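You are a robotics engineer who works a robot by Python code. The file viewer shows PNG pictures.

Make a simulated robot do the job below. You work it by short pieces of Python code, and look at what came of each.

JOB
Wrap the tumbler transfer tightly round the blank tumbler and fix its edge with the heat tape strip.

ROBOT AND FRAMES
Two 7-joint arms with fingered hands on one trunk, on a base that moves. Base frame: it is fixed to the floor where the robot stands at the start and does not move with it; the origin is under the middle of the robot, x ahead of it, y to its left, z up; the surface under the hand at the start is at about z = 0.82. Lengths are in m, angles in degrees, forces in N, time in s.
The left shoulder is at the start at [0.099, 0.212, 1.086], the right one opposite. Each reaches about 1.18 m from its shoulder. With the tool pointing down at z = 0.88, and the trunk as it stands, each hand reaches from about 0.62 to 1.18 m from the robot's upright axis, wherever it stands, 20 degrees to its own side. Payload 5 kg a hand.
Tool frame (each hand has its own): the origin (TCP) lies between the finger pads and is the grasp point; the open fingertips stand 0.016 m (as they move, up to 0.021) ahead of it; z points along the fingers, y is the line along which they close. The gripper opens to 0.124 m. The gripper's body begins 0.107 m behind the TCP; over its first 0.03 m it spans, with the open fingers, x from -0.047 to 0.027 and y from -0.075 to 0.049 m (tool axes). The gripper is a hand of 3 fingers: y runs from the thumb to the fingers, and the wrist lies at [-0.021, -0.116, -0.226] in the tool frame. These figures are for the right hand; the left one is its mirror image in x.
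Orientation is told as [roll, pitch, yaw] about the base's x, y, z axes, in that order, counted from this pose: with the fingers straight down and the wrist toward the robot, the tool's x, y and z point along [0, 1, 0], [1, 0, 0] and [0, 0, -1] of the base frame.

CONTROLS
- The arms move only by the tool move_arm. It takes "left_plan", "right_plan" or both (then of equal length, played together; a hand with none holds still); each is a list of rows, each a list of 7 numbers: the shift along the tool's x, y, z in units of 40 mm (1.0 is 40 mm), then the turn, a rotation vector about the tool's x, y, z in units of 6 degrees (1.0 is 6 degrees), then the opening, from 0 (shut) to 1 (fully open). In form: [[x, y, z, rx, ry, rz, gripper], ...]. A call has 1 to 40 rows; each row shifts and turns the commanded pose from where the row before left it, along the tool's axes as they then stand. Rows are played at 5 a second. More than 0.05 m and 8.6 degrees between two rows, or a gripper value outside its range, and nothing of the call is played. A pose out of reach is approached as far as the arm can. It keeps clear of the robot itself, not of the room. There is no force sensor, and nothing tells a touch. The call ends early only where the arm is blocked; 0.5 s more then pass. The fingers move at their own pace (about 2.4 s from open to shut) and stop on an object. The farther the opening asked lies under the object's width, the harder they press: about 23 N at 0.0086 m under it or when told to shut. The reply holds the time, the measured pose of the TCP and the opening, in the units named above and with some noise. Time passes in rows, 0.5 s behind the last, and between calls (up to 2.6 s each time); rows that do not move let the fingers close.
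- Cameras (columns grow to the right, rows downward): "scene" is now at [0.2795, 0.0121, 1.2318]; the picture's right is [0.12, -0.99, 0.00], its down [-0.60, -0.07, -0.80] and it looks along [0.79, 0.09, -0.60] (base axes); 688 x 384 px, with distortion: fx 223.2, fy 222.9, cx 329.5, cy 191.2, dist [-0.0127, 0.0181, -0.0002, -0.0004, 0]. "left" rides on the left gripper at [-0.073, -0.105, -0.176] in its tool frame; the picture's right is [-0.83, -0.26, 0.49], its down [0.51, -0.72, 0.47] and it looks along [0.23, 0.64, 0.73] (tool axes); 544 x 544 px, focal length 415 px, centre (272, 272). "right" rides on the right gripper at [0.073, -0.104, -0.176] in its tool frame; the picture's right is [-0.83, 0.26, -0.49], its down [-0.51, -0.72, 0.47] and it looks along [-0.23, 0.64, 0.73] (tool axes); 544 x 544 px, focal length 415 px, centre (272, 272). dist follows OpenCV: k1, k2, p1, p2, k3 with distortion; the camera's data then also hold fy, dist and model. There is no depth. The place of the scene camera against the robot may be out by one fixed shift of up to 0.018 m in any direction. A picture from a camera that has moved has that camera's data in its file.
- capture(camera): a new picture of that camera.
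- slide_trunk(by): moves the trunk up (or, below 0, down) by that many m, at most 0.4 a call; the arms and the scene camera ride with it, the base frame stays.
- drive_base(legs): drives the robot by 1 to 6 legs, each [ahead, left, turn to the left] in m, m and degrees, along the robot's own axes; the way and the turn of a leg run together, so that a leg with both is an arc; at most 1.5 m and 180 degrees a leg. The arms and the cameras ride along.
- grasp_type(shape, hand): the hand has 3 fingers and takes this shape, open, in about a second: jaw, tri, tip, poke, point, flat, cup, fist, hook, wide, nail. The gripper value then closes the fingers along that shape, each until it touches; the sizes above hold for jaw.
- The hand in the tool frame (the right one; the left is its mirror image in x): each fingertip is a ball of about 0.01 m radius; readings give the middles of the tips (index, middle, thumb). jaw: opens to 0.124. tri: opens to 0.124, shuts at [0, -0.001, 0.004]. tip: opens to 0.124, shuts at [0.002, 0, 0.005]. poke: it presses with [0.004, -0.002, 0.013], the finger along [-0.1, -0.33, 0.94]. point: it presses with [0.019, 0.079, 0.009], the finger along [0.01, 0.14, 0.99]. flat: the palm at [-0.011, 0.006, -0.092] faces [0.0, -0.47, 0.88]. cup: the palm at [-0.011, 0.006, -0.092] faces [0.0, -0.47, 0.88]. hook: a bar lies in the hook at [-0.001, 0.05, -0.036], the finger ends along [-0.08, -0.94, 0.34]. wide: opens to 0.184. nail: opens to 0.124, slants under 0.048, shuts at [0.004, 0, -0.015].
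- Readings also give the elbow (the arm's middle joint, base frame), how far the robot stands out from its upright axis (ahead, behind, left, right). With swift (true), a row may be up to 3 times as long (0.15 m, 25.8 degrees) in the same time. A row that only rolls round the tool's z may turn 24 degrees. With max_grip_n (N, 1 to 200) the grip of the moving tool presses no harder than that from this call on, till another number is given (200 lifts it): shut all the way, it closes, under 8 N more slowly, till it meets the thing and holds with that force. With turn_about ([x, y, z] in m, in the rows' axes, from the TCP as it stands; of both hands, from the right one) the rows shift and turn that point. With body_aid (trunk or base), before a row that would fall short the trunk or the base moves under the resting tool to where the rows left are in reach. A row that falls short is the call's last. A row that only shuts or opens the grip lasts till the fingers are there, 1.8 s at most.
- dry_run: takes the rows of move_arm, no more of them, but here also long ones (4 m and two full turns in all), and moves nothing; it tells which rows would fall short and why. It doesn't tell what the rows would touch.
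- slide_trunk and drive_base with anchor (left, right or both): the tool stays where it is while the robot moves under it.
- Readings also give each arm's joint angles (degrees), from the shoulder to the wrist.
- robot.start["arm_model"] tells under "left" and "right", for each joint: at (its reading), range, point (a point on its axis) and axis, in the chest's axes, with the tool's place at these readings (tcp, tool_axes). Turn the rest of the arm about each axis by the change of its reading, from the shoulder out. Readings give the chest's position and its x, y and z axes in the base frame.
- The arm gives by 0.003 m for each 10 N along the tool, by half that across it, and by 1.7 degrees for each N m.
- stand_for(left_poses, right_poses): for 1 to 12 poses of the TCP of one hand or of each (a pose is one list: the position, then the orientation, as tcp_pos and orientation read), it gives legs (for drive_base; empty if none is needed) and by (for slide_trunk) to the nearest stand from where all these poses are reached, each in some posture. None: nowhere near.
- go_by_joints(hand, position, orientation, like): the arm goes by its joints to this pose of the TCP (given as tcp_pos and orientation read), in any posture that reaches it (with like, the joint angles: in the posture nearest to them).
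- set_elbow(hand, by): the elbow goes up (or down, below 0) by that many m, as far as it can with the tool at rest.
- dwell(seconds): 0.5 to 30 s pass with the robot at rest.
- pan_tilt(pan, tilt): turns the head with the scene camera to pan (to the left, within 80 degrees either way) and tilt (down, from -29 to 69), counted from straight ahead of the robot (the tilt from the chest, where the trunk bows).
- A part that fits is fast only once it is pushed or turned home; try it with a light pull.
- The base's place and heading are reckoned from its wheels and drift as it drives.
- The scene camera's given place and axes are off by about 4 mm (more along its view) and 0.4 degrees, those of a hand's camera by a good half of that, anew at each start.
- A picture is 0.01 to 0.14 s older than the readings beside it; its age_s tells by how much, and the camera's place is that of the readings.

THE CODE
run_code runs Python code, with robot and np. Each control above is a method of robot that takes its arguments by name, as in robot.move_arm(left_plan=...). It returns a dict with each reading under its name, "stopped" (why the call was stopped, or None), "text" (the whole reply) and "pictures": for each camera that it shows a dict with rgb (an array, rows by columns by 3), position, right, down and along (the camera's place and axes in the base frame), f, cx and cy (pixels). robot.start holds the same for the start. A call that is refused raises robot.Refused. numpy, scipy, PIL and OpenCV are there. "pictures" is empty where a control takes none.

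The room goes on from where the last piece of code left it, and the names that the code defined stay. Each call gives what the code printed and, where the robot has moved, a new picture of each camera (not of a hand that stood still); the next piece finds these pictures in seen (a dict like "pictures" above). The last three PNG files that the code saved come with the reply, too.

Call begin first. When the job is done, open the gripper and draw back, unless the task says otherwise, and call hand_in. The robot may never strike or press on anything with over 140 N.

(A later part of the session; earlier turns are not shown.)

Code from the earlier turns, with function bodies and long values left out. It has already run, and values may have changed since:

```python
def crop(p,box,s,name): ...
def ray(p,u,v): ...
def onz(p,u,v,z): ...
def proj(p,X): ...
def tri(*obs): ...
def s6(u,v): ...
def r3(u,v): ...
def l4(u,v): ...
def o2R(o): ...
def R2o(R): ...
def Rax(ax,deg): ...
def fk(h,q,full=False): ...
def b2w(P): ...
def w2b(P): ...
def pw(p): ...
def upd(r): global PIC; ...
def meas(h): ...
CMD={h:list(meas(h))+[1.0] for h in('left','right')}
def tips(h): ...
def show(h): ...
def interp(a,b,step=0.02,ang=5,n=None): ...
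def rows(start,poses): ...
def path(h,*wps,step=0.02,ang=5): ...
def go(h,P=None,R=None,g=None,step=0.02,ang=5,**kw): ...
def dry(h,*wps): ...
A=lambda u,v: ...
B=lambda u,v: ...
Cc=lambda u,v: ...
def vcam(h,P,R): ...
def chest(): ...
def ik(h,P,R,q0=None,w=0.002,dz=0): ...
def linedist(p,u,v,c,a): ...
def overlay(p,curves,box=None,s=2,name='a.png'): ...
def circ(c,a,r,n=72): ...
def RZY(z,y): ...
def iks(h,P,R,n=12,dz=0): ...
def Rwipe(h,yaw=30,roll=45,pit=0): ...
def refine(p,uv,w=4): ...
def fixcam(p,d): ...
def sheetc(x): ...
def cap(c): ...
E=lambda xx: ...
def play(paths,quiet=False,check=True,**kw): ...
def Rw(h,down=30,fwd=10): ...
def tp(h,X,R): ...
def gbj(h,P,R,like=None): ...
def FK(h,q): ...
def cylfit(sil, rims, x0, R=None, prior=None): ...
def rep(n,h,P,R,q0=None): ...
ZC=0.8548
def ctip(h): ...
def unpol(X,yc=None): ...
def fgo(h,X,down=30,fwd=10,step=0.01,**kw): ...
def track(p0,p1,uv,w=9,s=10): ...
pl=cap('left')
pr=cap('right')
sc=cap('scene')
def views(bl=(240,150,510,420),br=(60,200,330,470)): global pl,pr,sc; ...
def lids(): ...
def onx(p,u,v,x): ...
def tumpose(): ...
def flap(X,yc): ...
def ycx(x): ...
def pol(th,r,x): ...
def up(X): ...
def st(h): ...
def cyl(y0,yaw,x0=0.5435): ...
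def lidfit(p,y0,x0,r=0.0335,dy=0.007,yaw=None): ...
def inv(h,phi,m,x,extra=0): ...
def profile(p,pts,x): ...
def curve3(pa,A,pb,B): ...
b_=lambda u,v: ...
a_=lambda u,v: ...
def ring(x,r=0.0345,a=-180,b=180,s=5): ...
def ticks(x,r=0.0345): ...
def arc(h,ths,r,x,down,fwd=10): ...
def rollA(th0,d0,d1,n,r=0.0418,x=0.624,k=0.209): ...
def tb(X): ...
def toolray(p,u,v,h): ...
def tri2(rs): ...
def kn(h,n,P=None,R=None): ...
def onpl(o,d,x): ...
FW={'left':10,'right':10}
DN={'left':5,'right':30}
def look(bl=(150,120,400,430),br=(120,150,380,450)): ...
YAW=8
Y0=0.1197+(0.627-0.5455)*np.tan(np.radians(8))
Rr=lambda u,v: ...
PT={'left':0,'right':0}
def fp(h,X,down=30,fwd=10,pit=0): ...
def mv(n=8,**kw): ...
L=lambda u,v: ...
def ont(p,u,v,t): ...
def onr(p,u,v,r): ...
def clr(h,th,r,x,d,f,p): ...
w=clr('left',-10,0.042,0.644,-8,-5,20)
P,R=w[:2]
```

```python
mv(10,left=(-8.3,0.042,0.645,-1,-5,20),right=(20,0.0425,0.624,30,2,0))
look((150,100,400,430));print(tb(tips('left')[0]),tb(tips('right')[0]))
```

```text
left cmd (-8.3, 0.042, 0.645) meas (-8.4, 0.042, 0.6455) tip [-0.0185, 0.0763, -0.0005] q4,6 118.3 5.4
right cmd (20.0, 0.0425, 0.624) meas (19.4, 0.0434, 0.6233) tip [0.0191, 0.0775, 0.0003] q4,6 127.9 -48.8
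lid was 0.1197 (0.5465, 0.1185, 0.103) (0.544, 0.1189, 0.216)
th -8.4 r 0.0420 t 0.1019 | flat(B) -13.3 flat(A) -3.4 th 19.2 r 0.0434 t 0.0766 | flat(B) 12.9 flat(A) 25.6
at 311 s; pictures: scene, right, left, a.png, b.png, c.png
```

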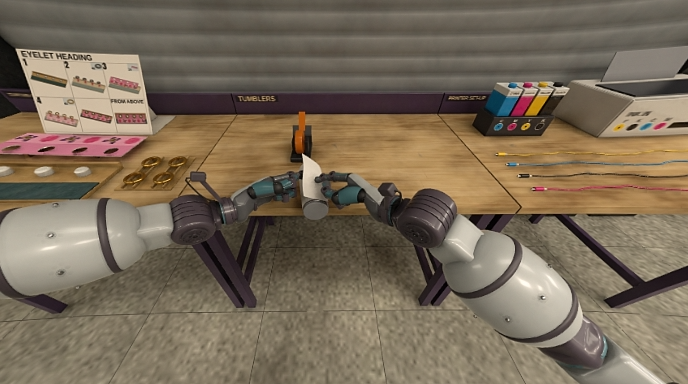

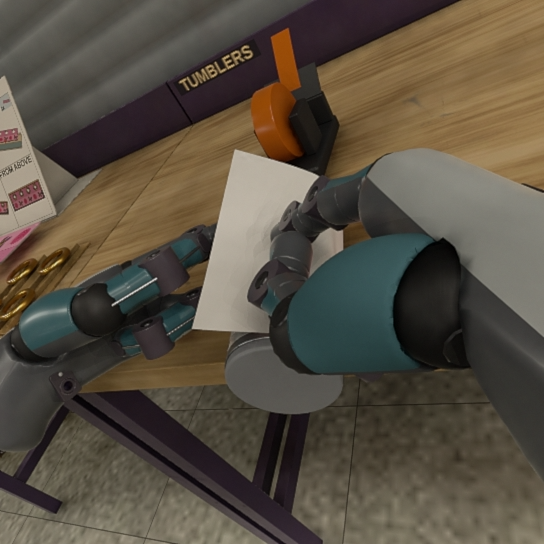

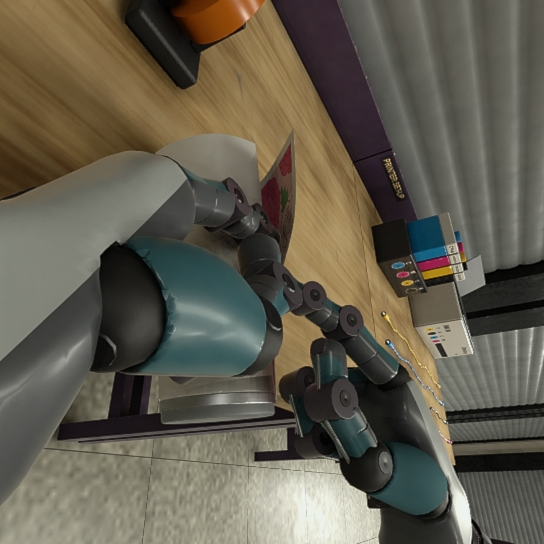

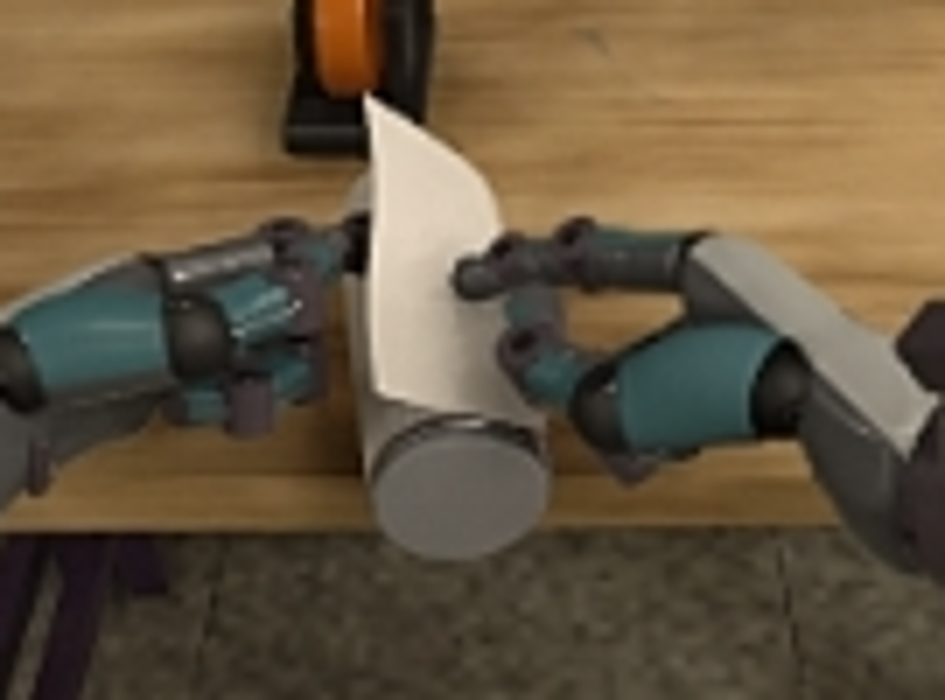

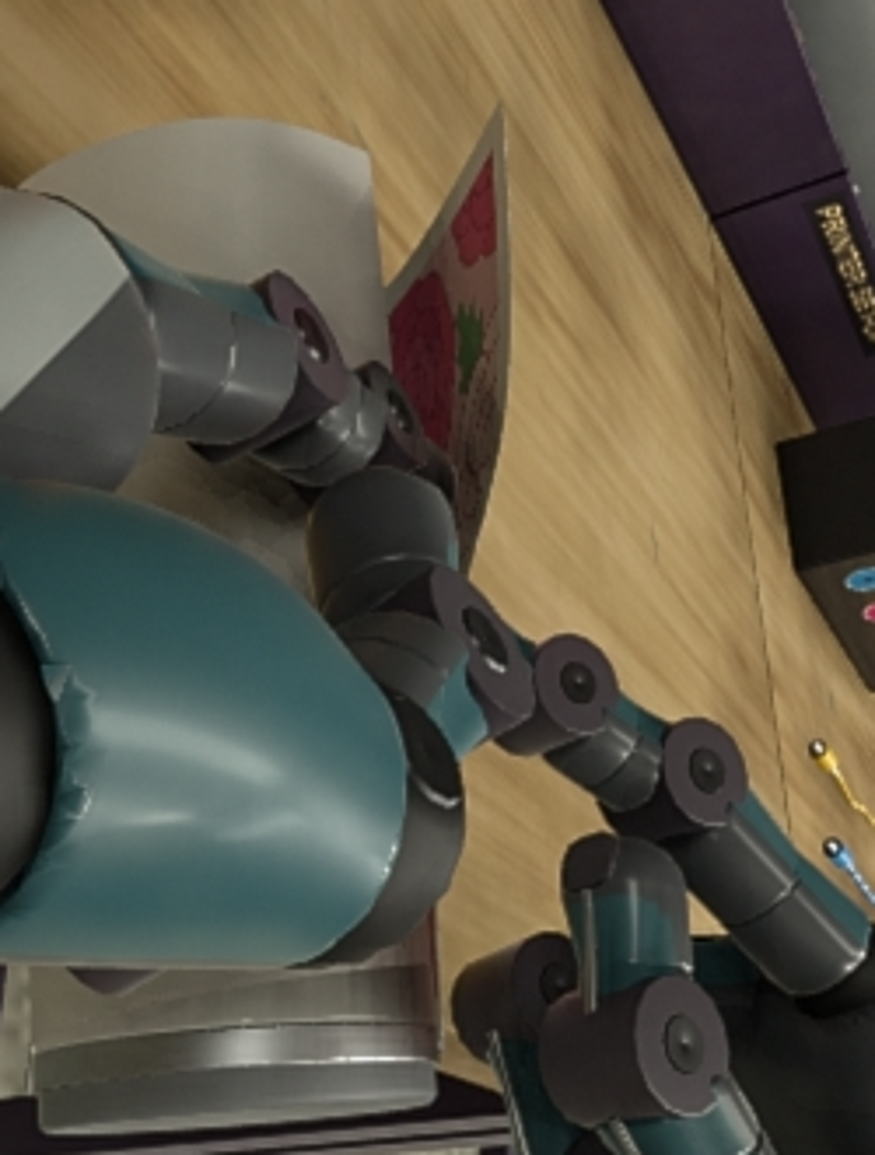

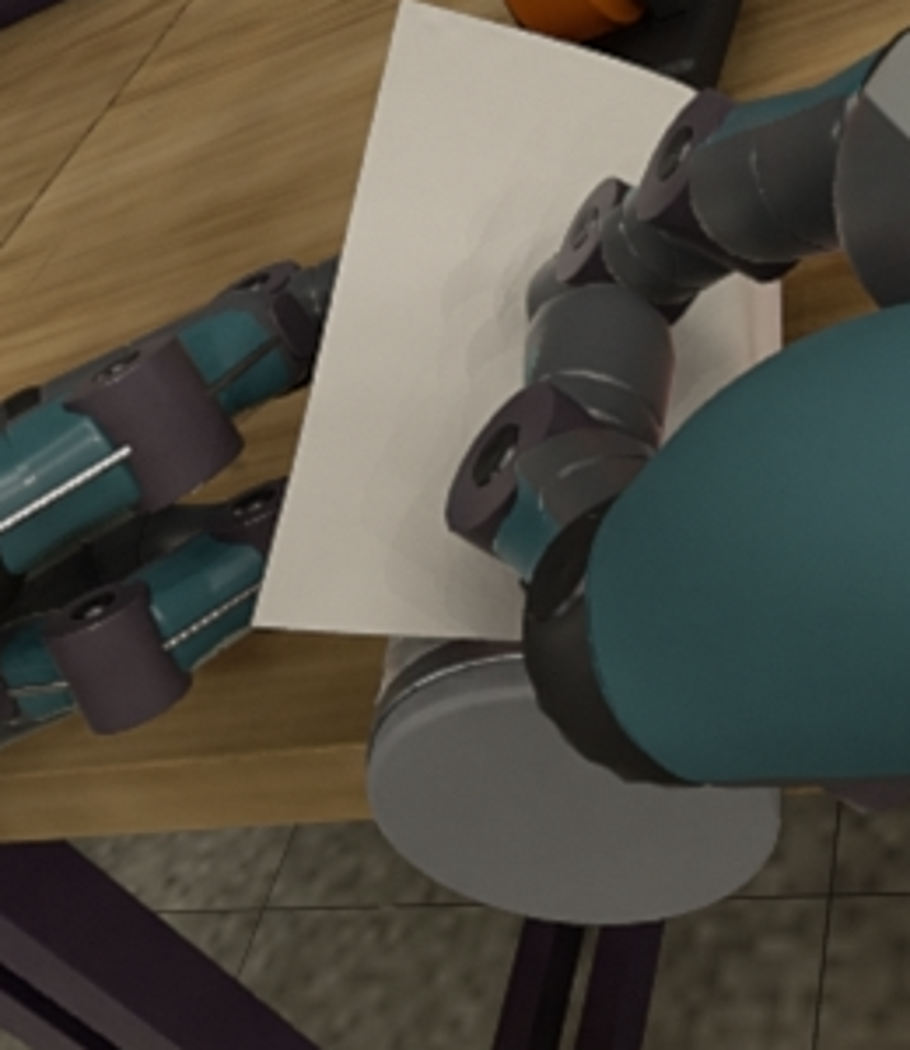

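```python
Y0-=0.0005
mv(8,right=(9,0.0425,0.623,32,0,0))
look((150,100,400,430));print(tb(tips('left')[0]),tb(tips('right')[0]))
```

```text
left cmd (-9.0, 0.0421, 0.645) meas (-8.6, 0.0427, 0.6478) tip [-0.0194, 0.0779, -0.0005] q4,6 118.3 5.4
right cmd (9.0, 0.0425, 0.623) meas (7.0, 0.0446, 0.6228) tip [0.0191, 0.0775, 0.0003] q4,6 127.5 -51.0
lid was 0.1192 (0.5465, 0.118, 0.097) (0.5445, 0.1188, 0.22)
th -8.5 r 0.0427 t 0.1042 | flat(B) -14.2 flat(A) -2.8 th 6.9 r 0.0446 t 0.0773 | flat(B) -0.7 flat(A) 14.5
at 313 s; pictures: scene, right, a.png, b.png, c.png
```

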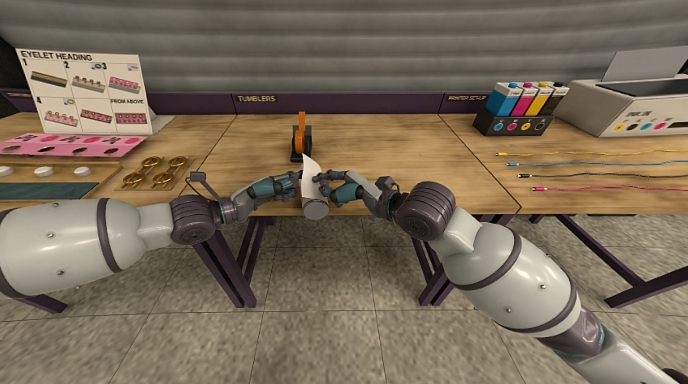

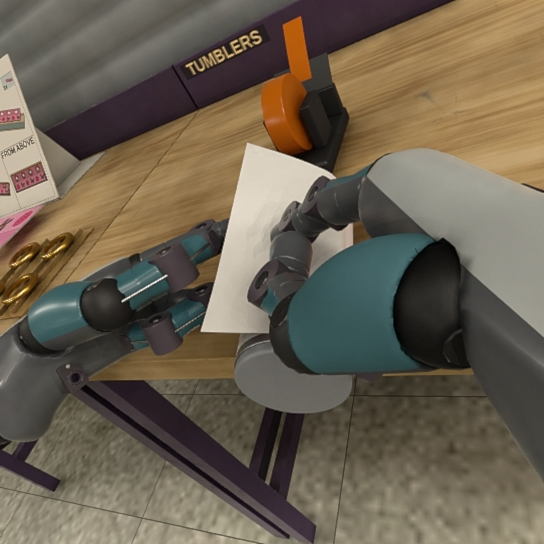

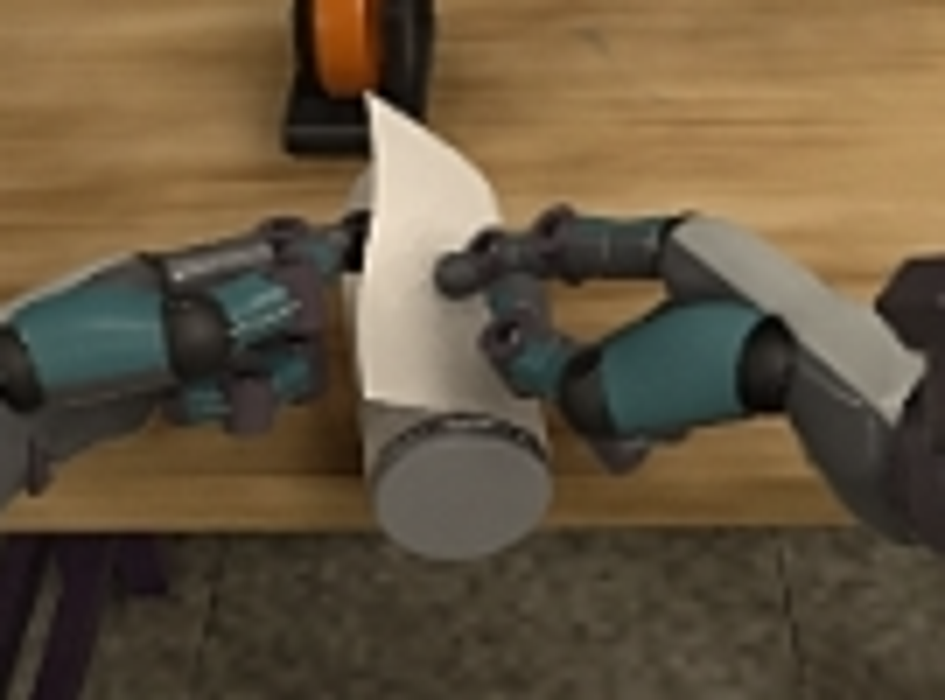

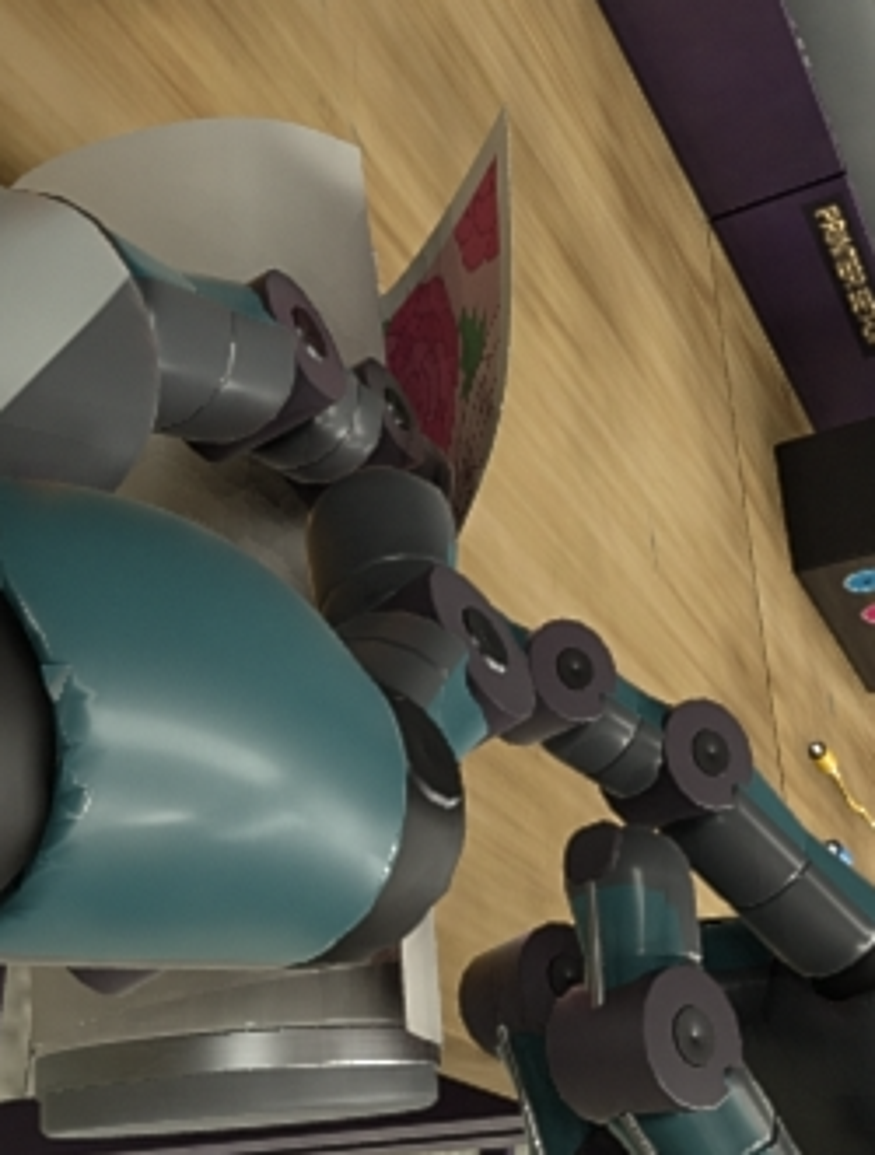

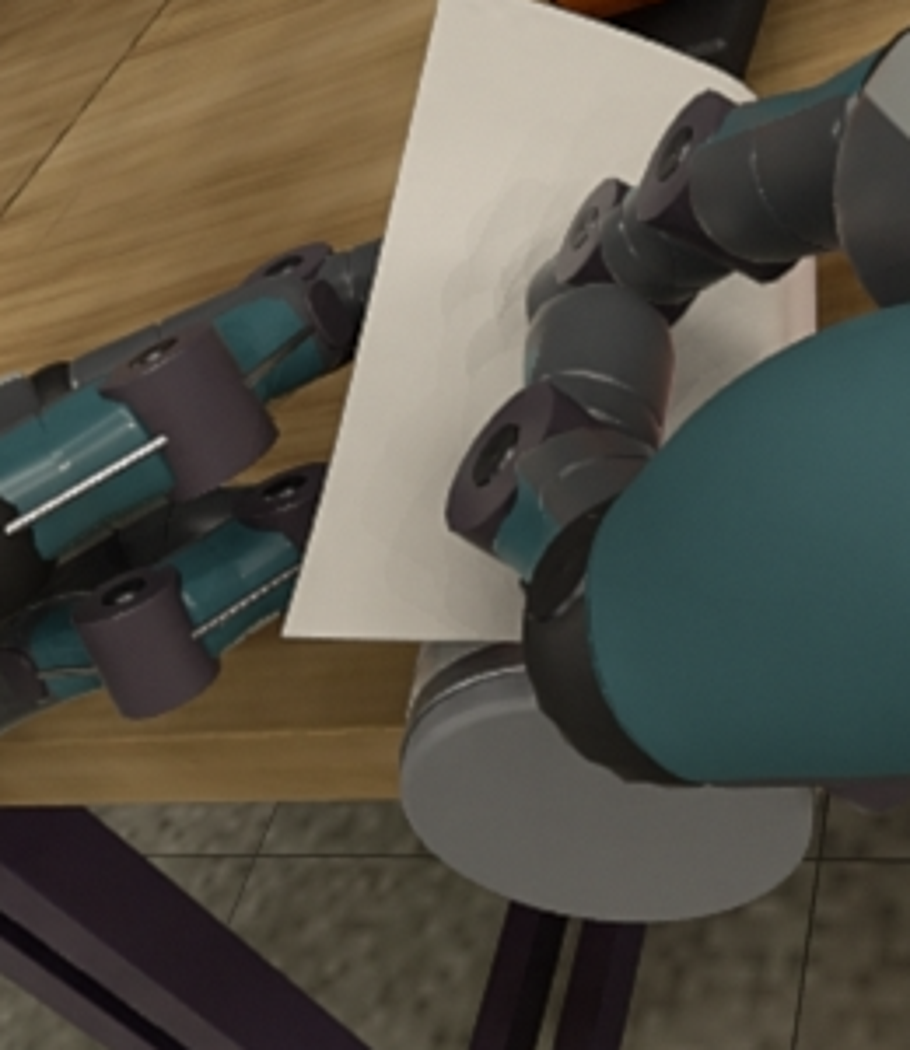

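```python
mv(6,right=(1,0.042,0.623,33,0,0))
mv(3,right=(1,0.040,0.623))
st('right');st('left')
mv(6,left=(-20,0.044,0.645,2,-5,20))
look((150,100,400,430));print(tb(tips('left')[0]),tb(tips('right')[0]))
```

```text
right cmd (1.0, 0.04, 0.623) meas (1.3, 0.0432, 0.6223) tip [0.0194, 0.0783, -0.0005] q4,6 127.7 -52.2
left cmd (-9.0, 0.0421, 0.645) meas (-10.8, 0.0441, 0.6469) tip [-0.0194, 0.0779, -0.0005] q4,6 118.3 5.3
left cmd (-20.0, 0.044, 0.645) meas (-21.0, 0.0441, 0.6463) tip [-0.0194, 0.0779, -0.0005] q4,6 118.1 6.8
right cmd (1.0, 0.04, 0.623) meas (1.4, 0.0428, 0.6227) tip [0.0184, 0.0784, -0.0003] q4,6 127.6 -52.4
lid was 0.1192 (0.5475, 0.1188, 0.076) (0.5445, 0.1196, 0.216)
th -20.8 r 0.0440 t 0.1040 | flat(B) -27.8 flat(A) -13.8 th 1.4 r 0.0428 t 0.0778 | flat(B) -4.4 flat(A) 7.3
at 318 s; pictures: scene, right, left, a.png, b.png, c.png
```

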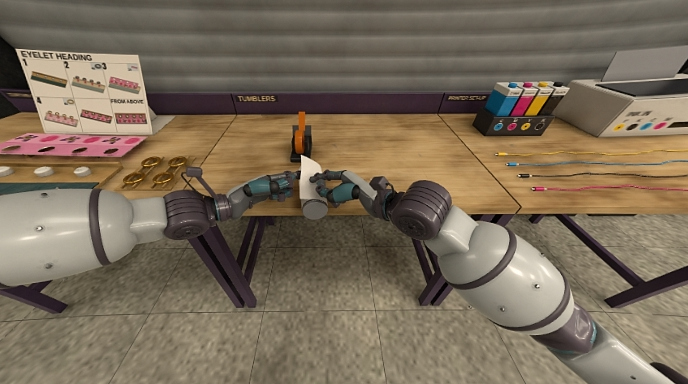

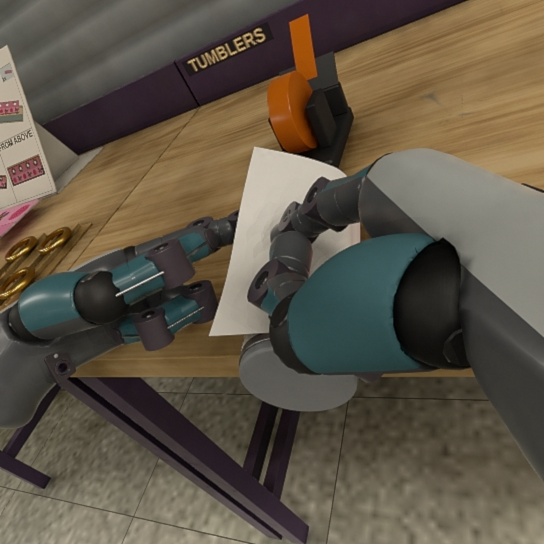

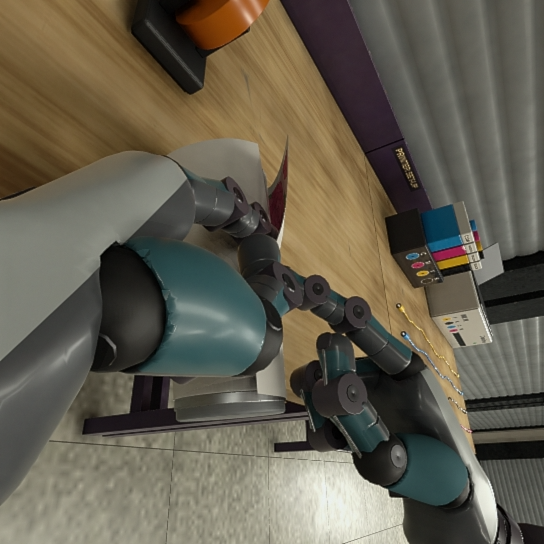

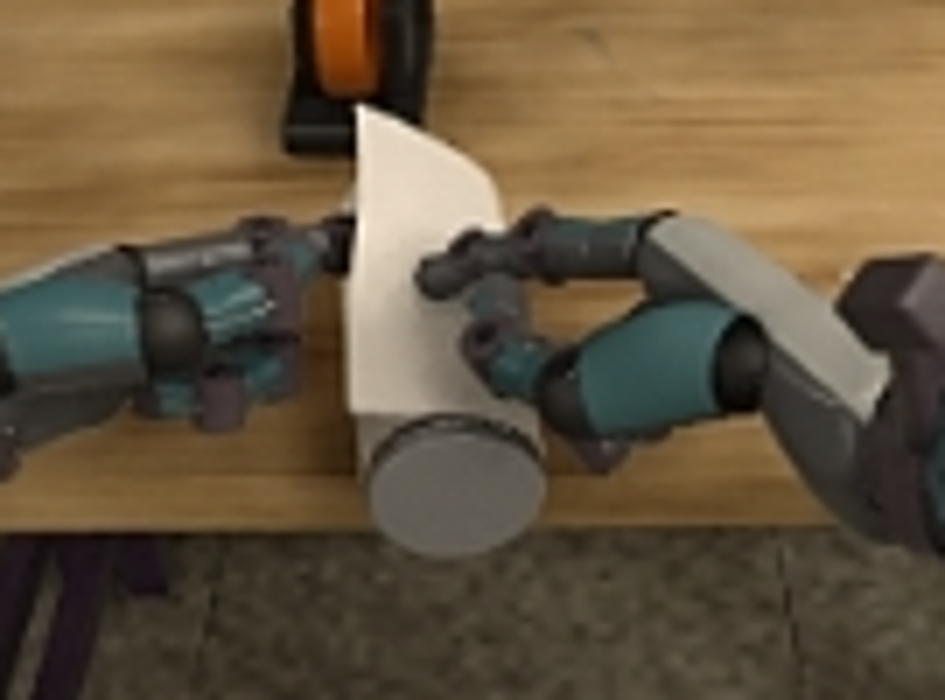

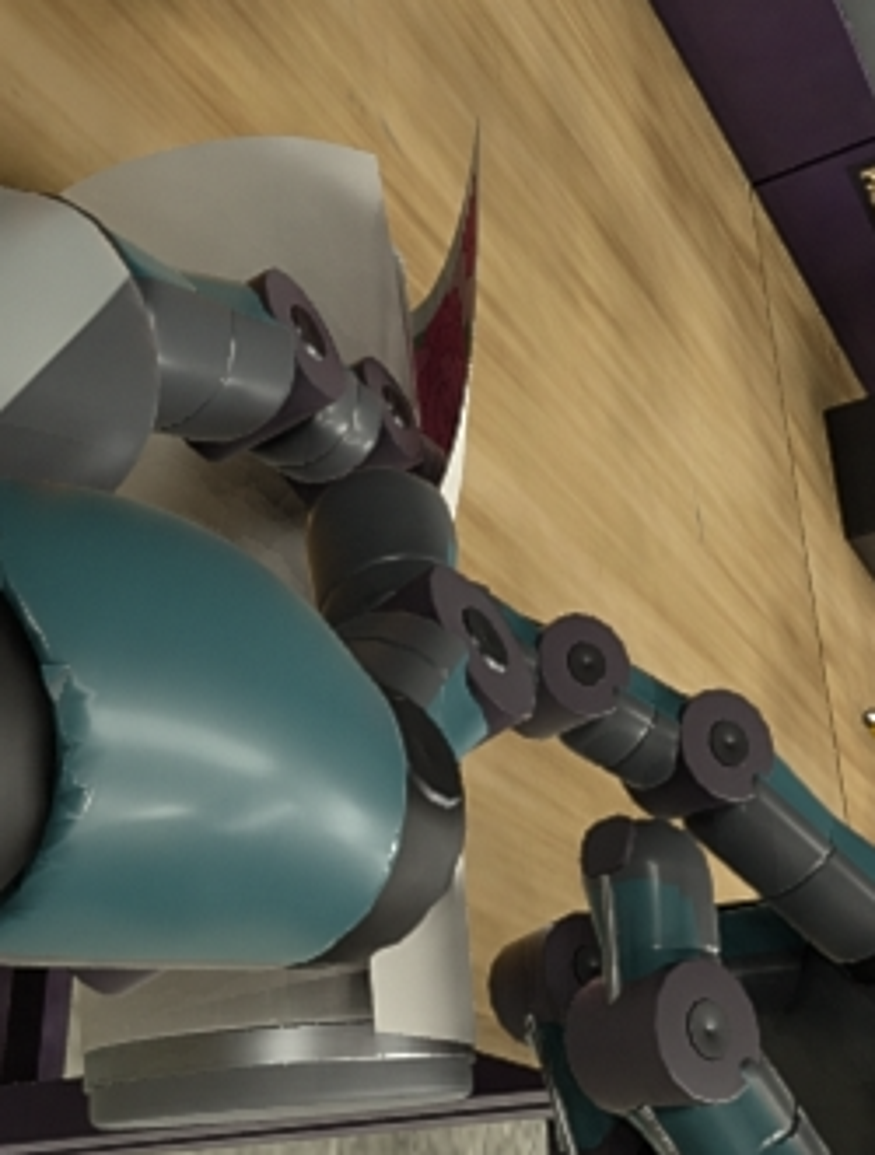

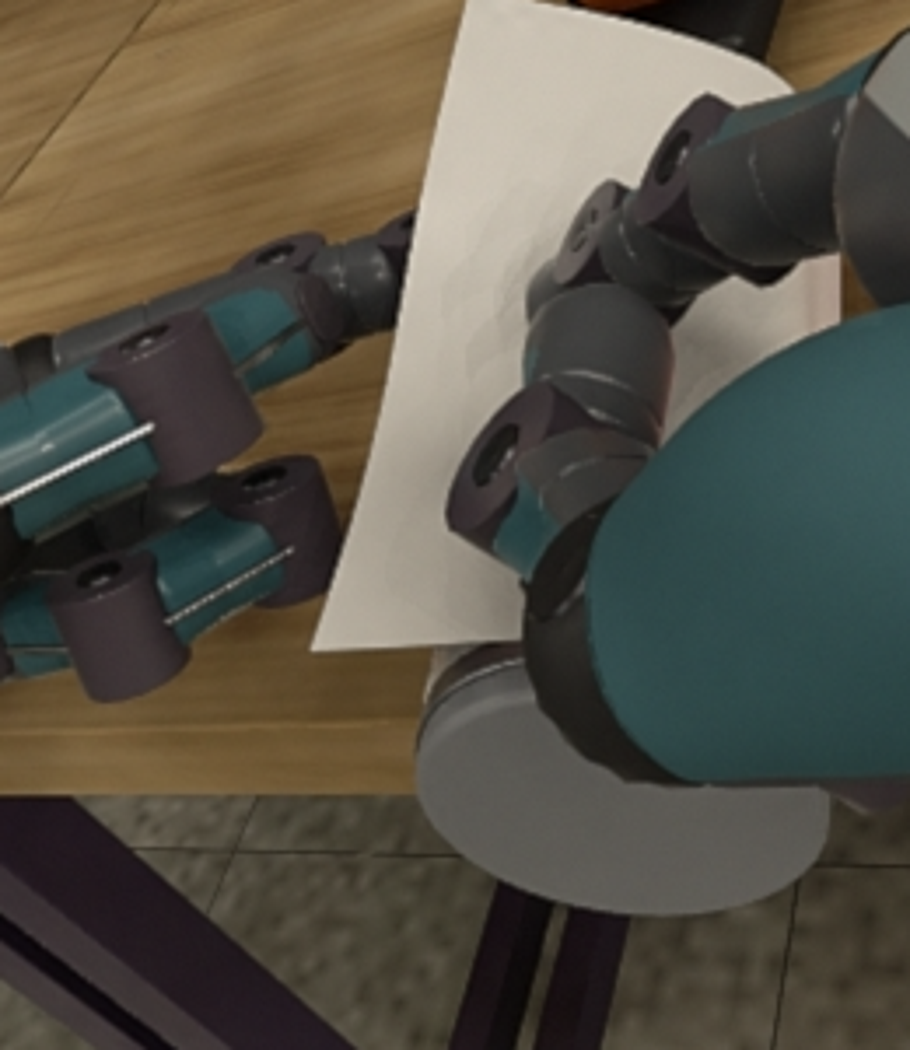

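```python
print(tb(ont(pl,150+376/3.5,100+155/3.5,0.184)))
mv(8,left=(-42,0.0455,0.645,15,-2,8))
look((150,100,400,430));print(tb(tips('left')[0]),tb(tips('right')[0]))
```

```text
th -9.1 r 0.0395 t 0.1840 | flat(B) -11.9 flat(A) -6.2
left cmd (-42.0, 0.0455, 0.645) meas (-40.1, 0.0468, 0.6474) tip [-0.0194, 0.0779, -0.0005] q4,6 119.5 -1.4
right cmd (1.0, 0.04, 0.623) meas (2.5, 0.0422, 0.6236) tip [0.0184, 0.0784, -0.0003] q4,6 127.6 -52.4
lid was 0.1192 (0.546, 0.1248, 0.093) (0.544, 0.1188, 0.212)
th -39.8 r 0.0466 t 0.1071 | flat(B) -49.6 flat(A) -30.0 th 2.5 r 0.0422 t 0.0786 | flat(B) -2.8 flat(A) 7.7
at 320 s; pictures: scene, right, left, a.png, b.png, c.png
```

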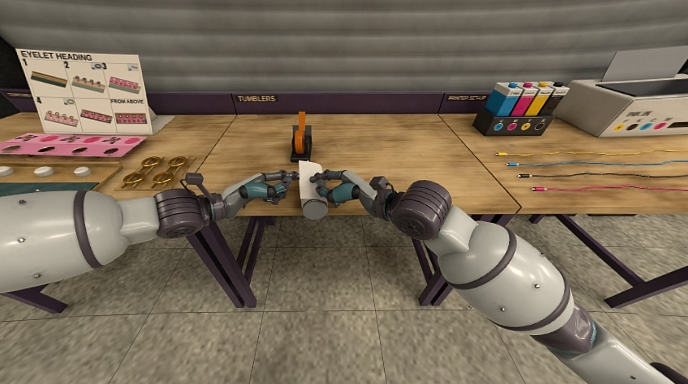

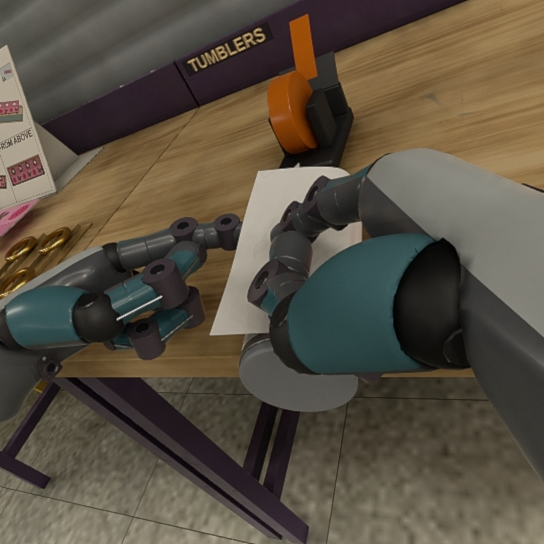

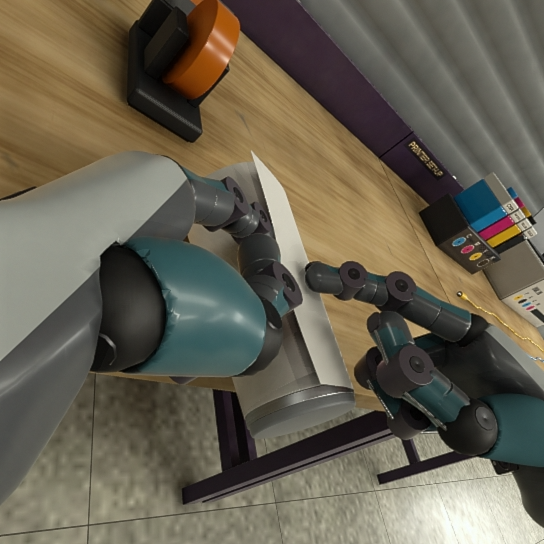

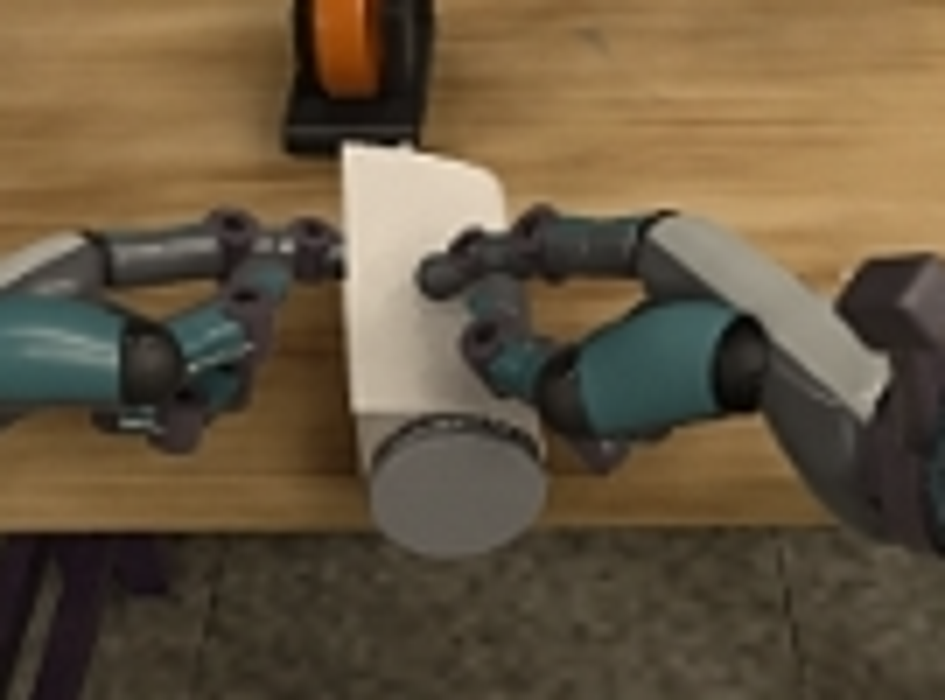

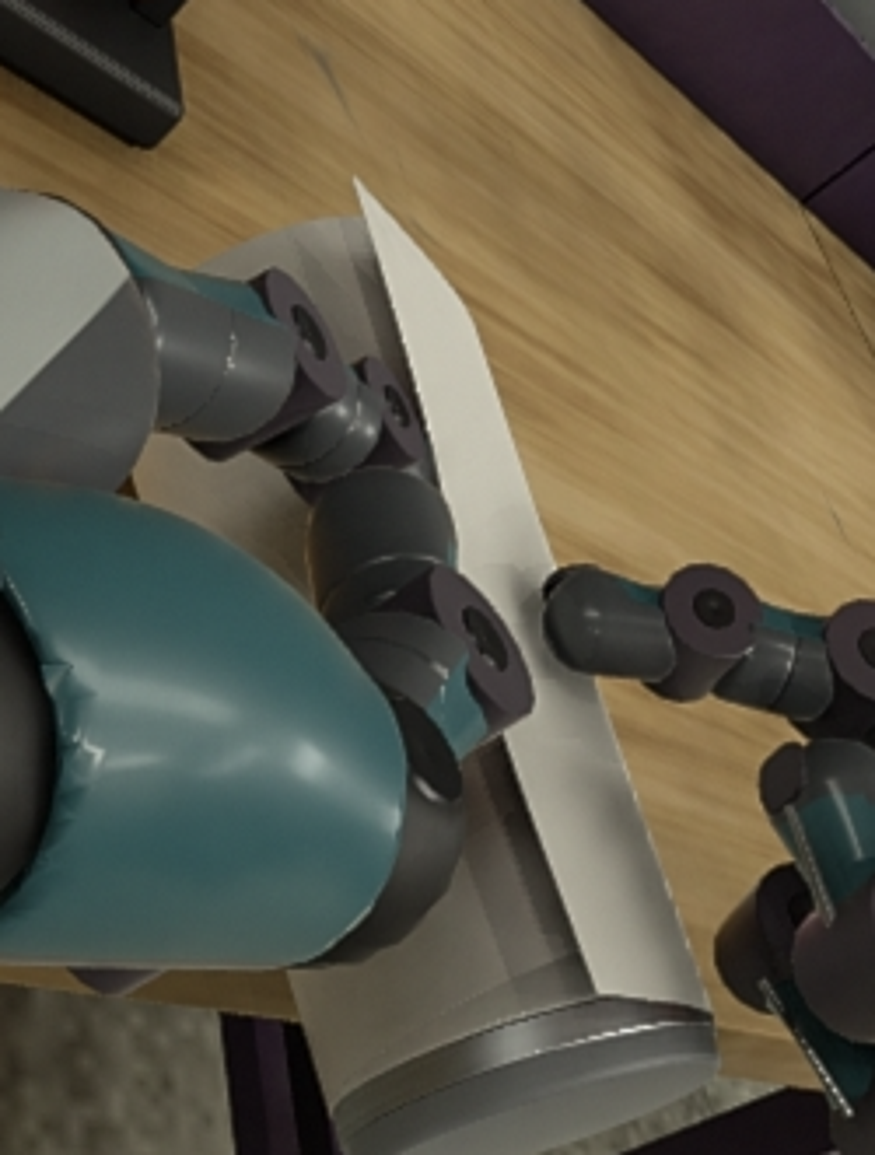

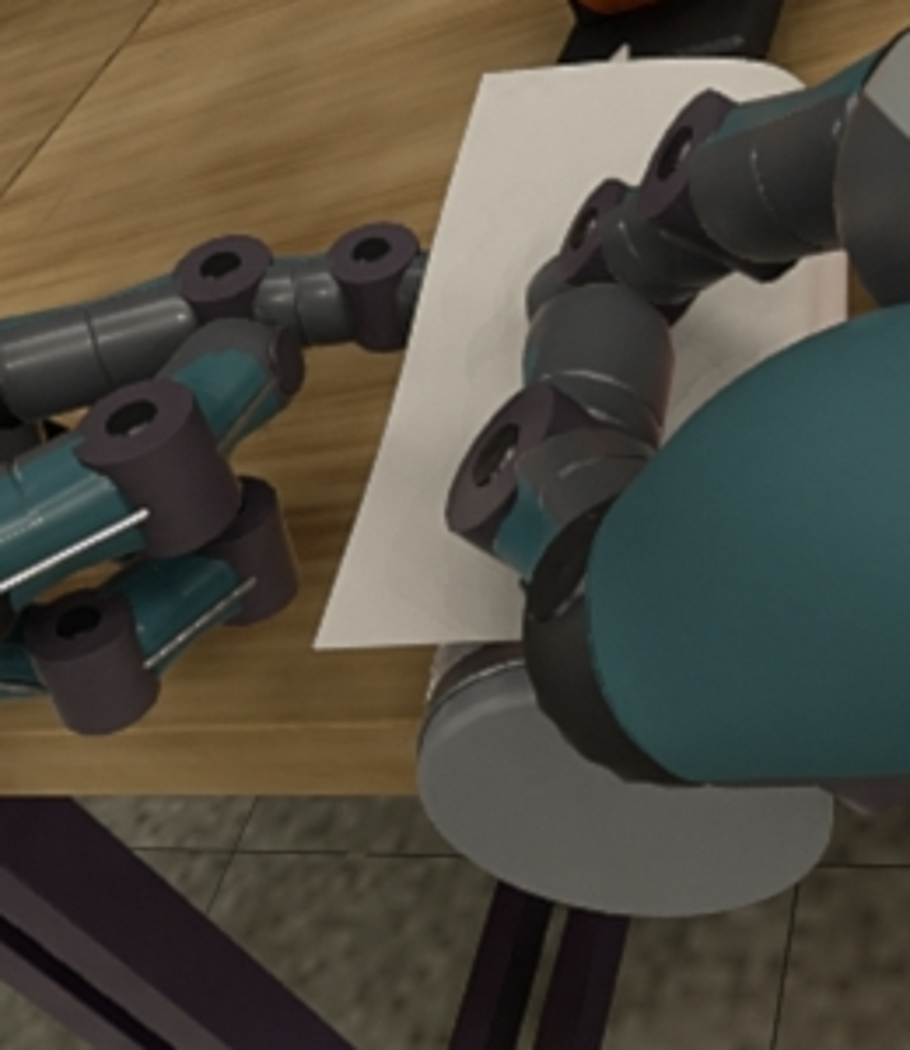

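```python
mv(4,left=(-41,0.0428,0.645))
mv(3,right=(1.5,0.0442,0.623))
mv(8,left=(-35,0.0428,0.635))
look((150,100,400,430));print(tb(tips('left')[0]),tb(tips('right')[0]))
```

```text
left cmd (-35.0, 0.0428, 0.635) meas (-36.6, 0.042, 0.6367) tip [-0.0194, 0.0779, -0.0005] q4,6 121.1 -3.5
right cmd (1.5, 0.0442, 0.623) meas (1.7, 0.0449, 0.6214) tip [0.018, 0.0768, -0.0001] q4,6 127.8 -53.2
lid was 0.1192 (0.551, 0.1224, 0.096) (0.5475, 0.1188, 0.182)
th -36.3 r 0.0418 t 0.0955 | flat(B) -41.1 flat(A) -31.5 th 1.7 r 0.0449 t 0.0765 | flat(B) -6.2 flat(A) 9.6
at 324 s; pictures: scene, right, left, a.png, b.png, c.png
```

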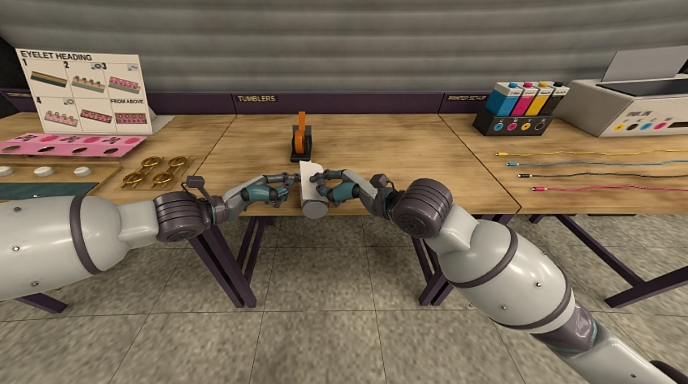

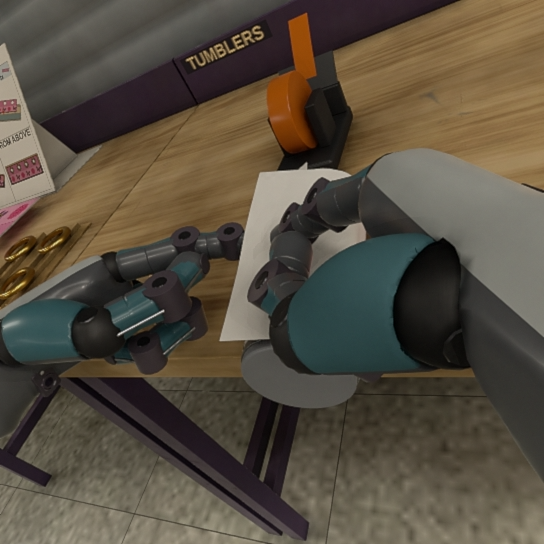

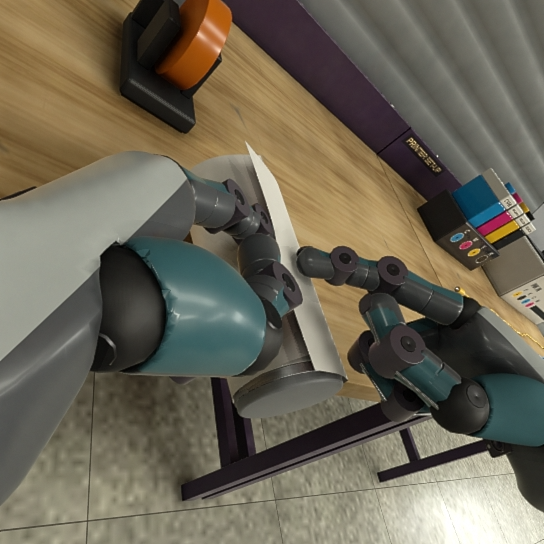

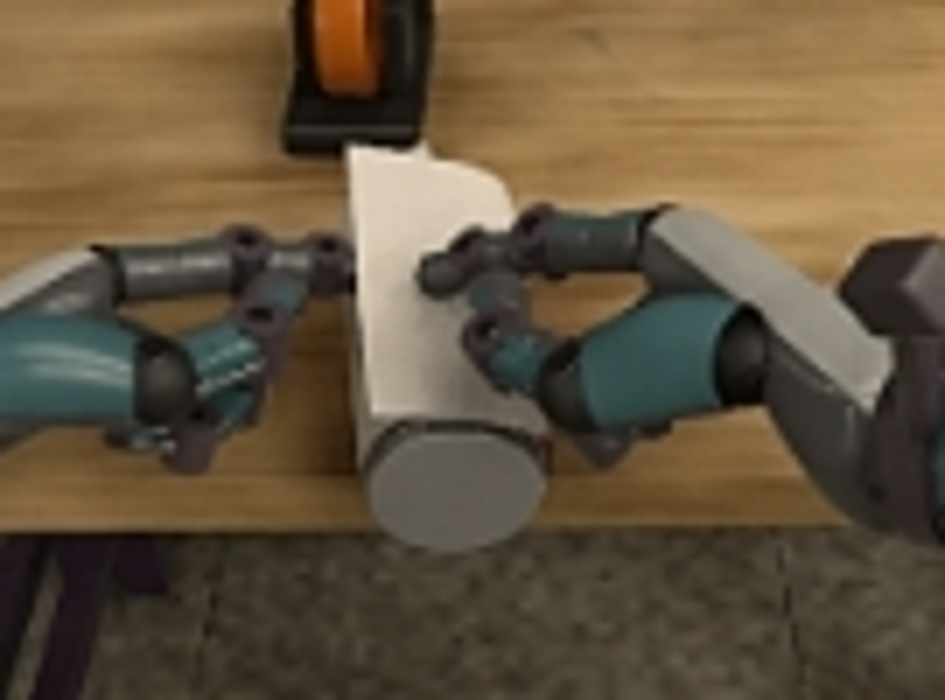

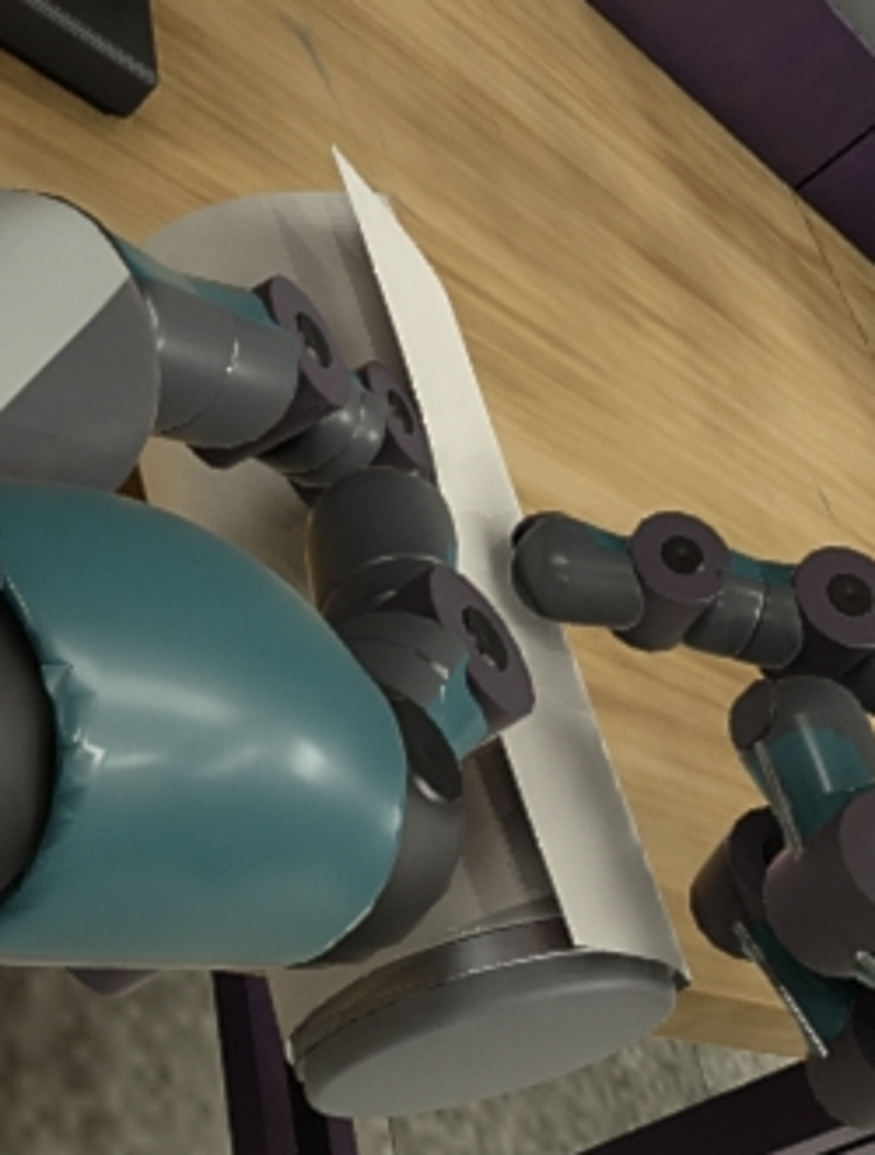

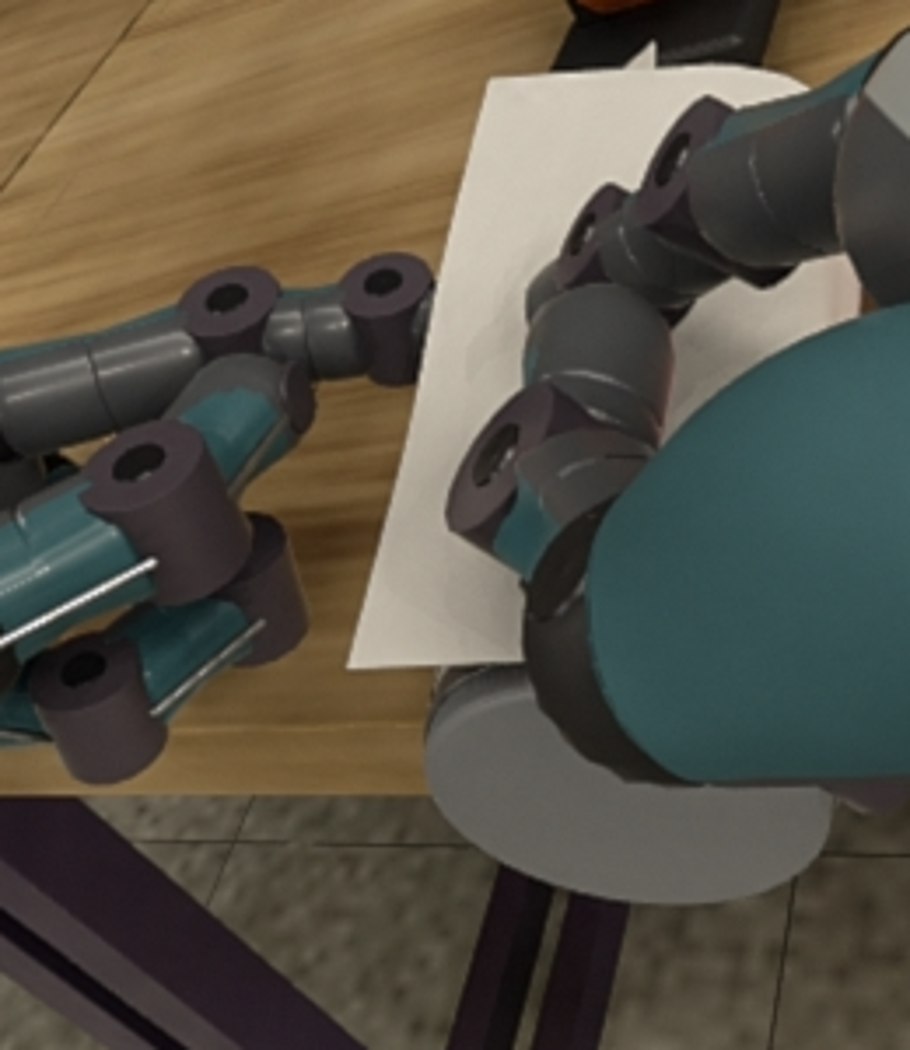

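```python
XL=0.5485
def tb(X):
    a=np.array([np.cos(np.radians(YAW)),np.sin(np.radians(YAW)),0]);c=np.array([XL,ycx(XL),ZC]);d=X-c;t=d@a;w=d-t*a;side=np.cross(a,[0,0,1.])
    th=np.degrees(np.arctan2(w@side,w[2]));r=np.linalg.norm(w);l=np.sqrt(max(r*r-0.0345**2,0))
    return 'th %.1f r %.4f t %.4f | flat(B) %.1f flat(A) %.1f'%(th,r,t,th+np.degrees(np.arctan2(l,0.0345)-l/0.0345),th-np.degrees(np.arctan2(l,0.0345)-l/0.0345))
for n,o in [('Bnear',(L(574,946),Rr(348,668))),('Bfar',(L(333,146),Rr(490,79))),('Afar',(L(388,195),Rr(654,41)))]:
    X,e=tri(*o);print(n,X,e,tb(X))
for yw in [5,6,7,8,9]: print(yw,lidfit(pl,0.119,0.551,dy=0.006,yaw=yw),lidfit(pr,0.119,0.547,dy=0.006,yaw=yw))
C=cyl(0.1195,YAW,XL)
overlay(sc,C,(270,140,360,230),9,'a.png');overlay(pl,C,(150,120,380,430),3.5,'b.png');overlay(pr,C,(200,150,400,430),3.5,'c.png')
```

```text
Bnear [0.5485 0.1503 0.8958] [0.0012, 0.0012] th -36.5 r 0.0510 t 0.0043 | flat(B) -51.5 flat(A) -21.5
Bfar [0.7082 0.1721 0.9027] [0.0016, 0.0016] th -31.8 r 0.0563 t 0.1654 | flat(B) -53.6 flat(A) -10.1
Afar [0.7287 0.1401 0.8903] [0.0018, 0.0018] th 7.6 r 0.0358 t 0.1813 | flat(B) 7.3 flat(A) 8.0
5 (0.55, 0.1206, 0.119) (0.5475, 0.1202, 0.219)
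6 (0.55, 0.1218, 0.112) (0.5475, 0.1198, 0.218)
7 (0.5505, 0.1222, 0.099) (0.5475, 0.1194, 0.2)
8 (0.551, 0.1226, 0.096) (0.5475, 0.1186, 0.183)
9 (0.5515, 0.1226, 0.089) (0.548, 0.1178, 0.18)
at 324 s; pictures: a.png, b.png, c.png
```

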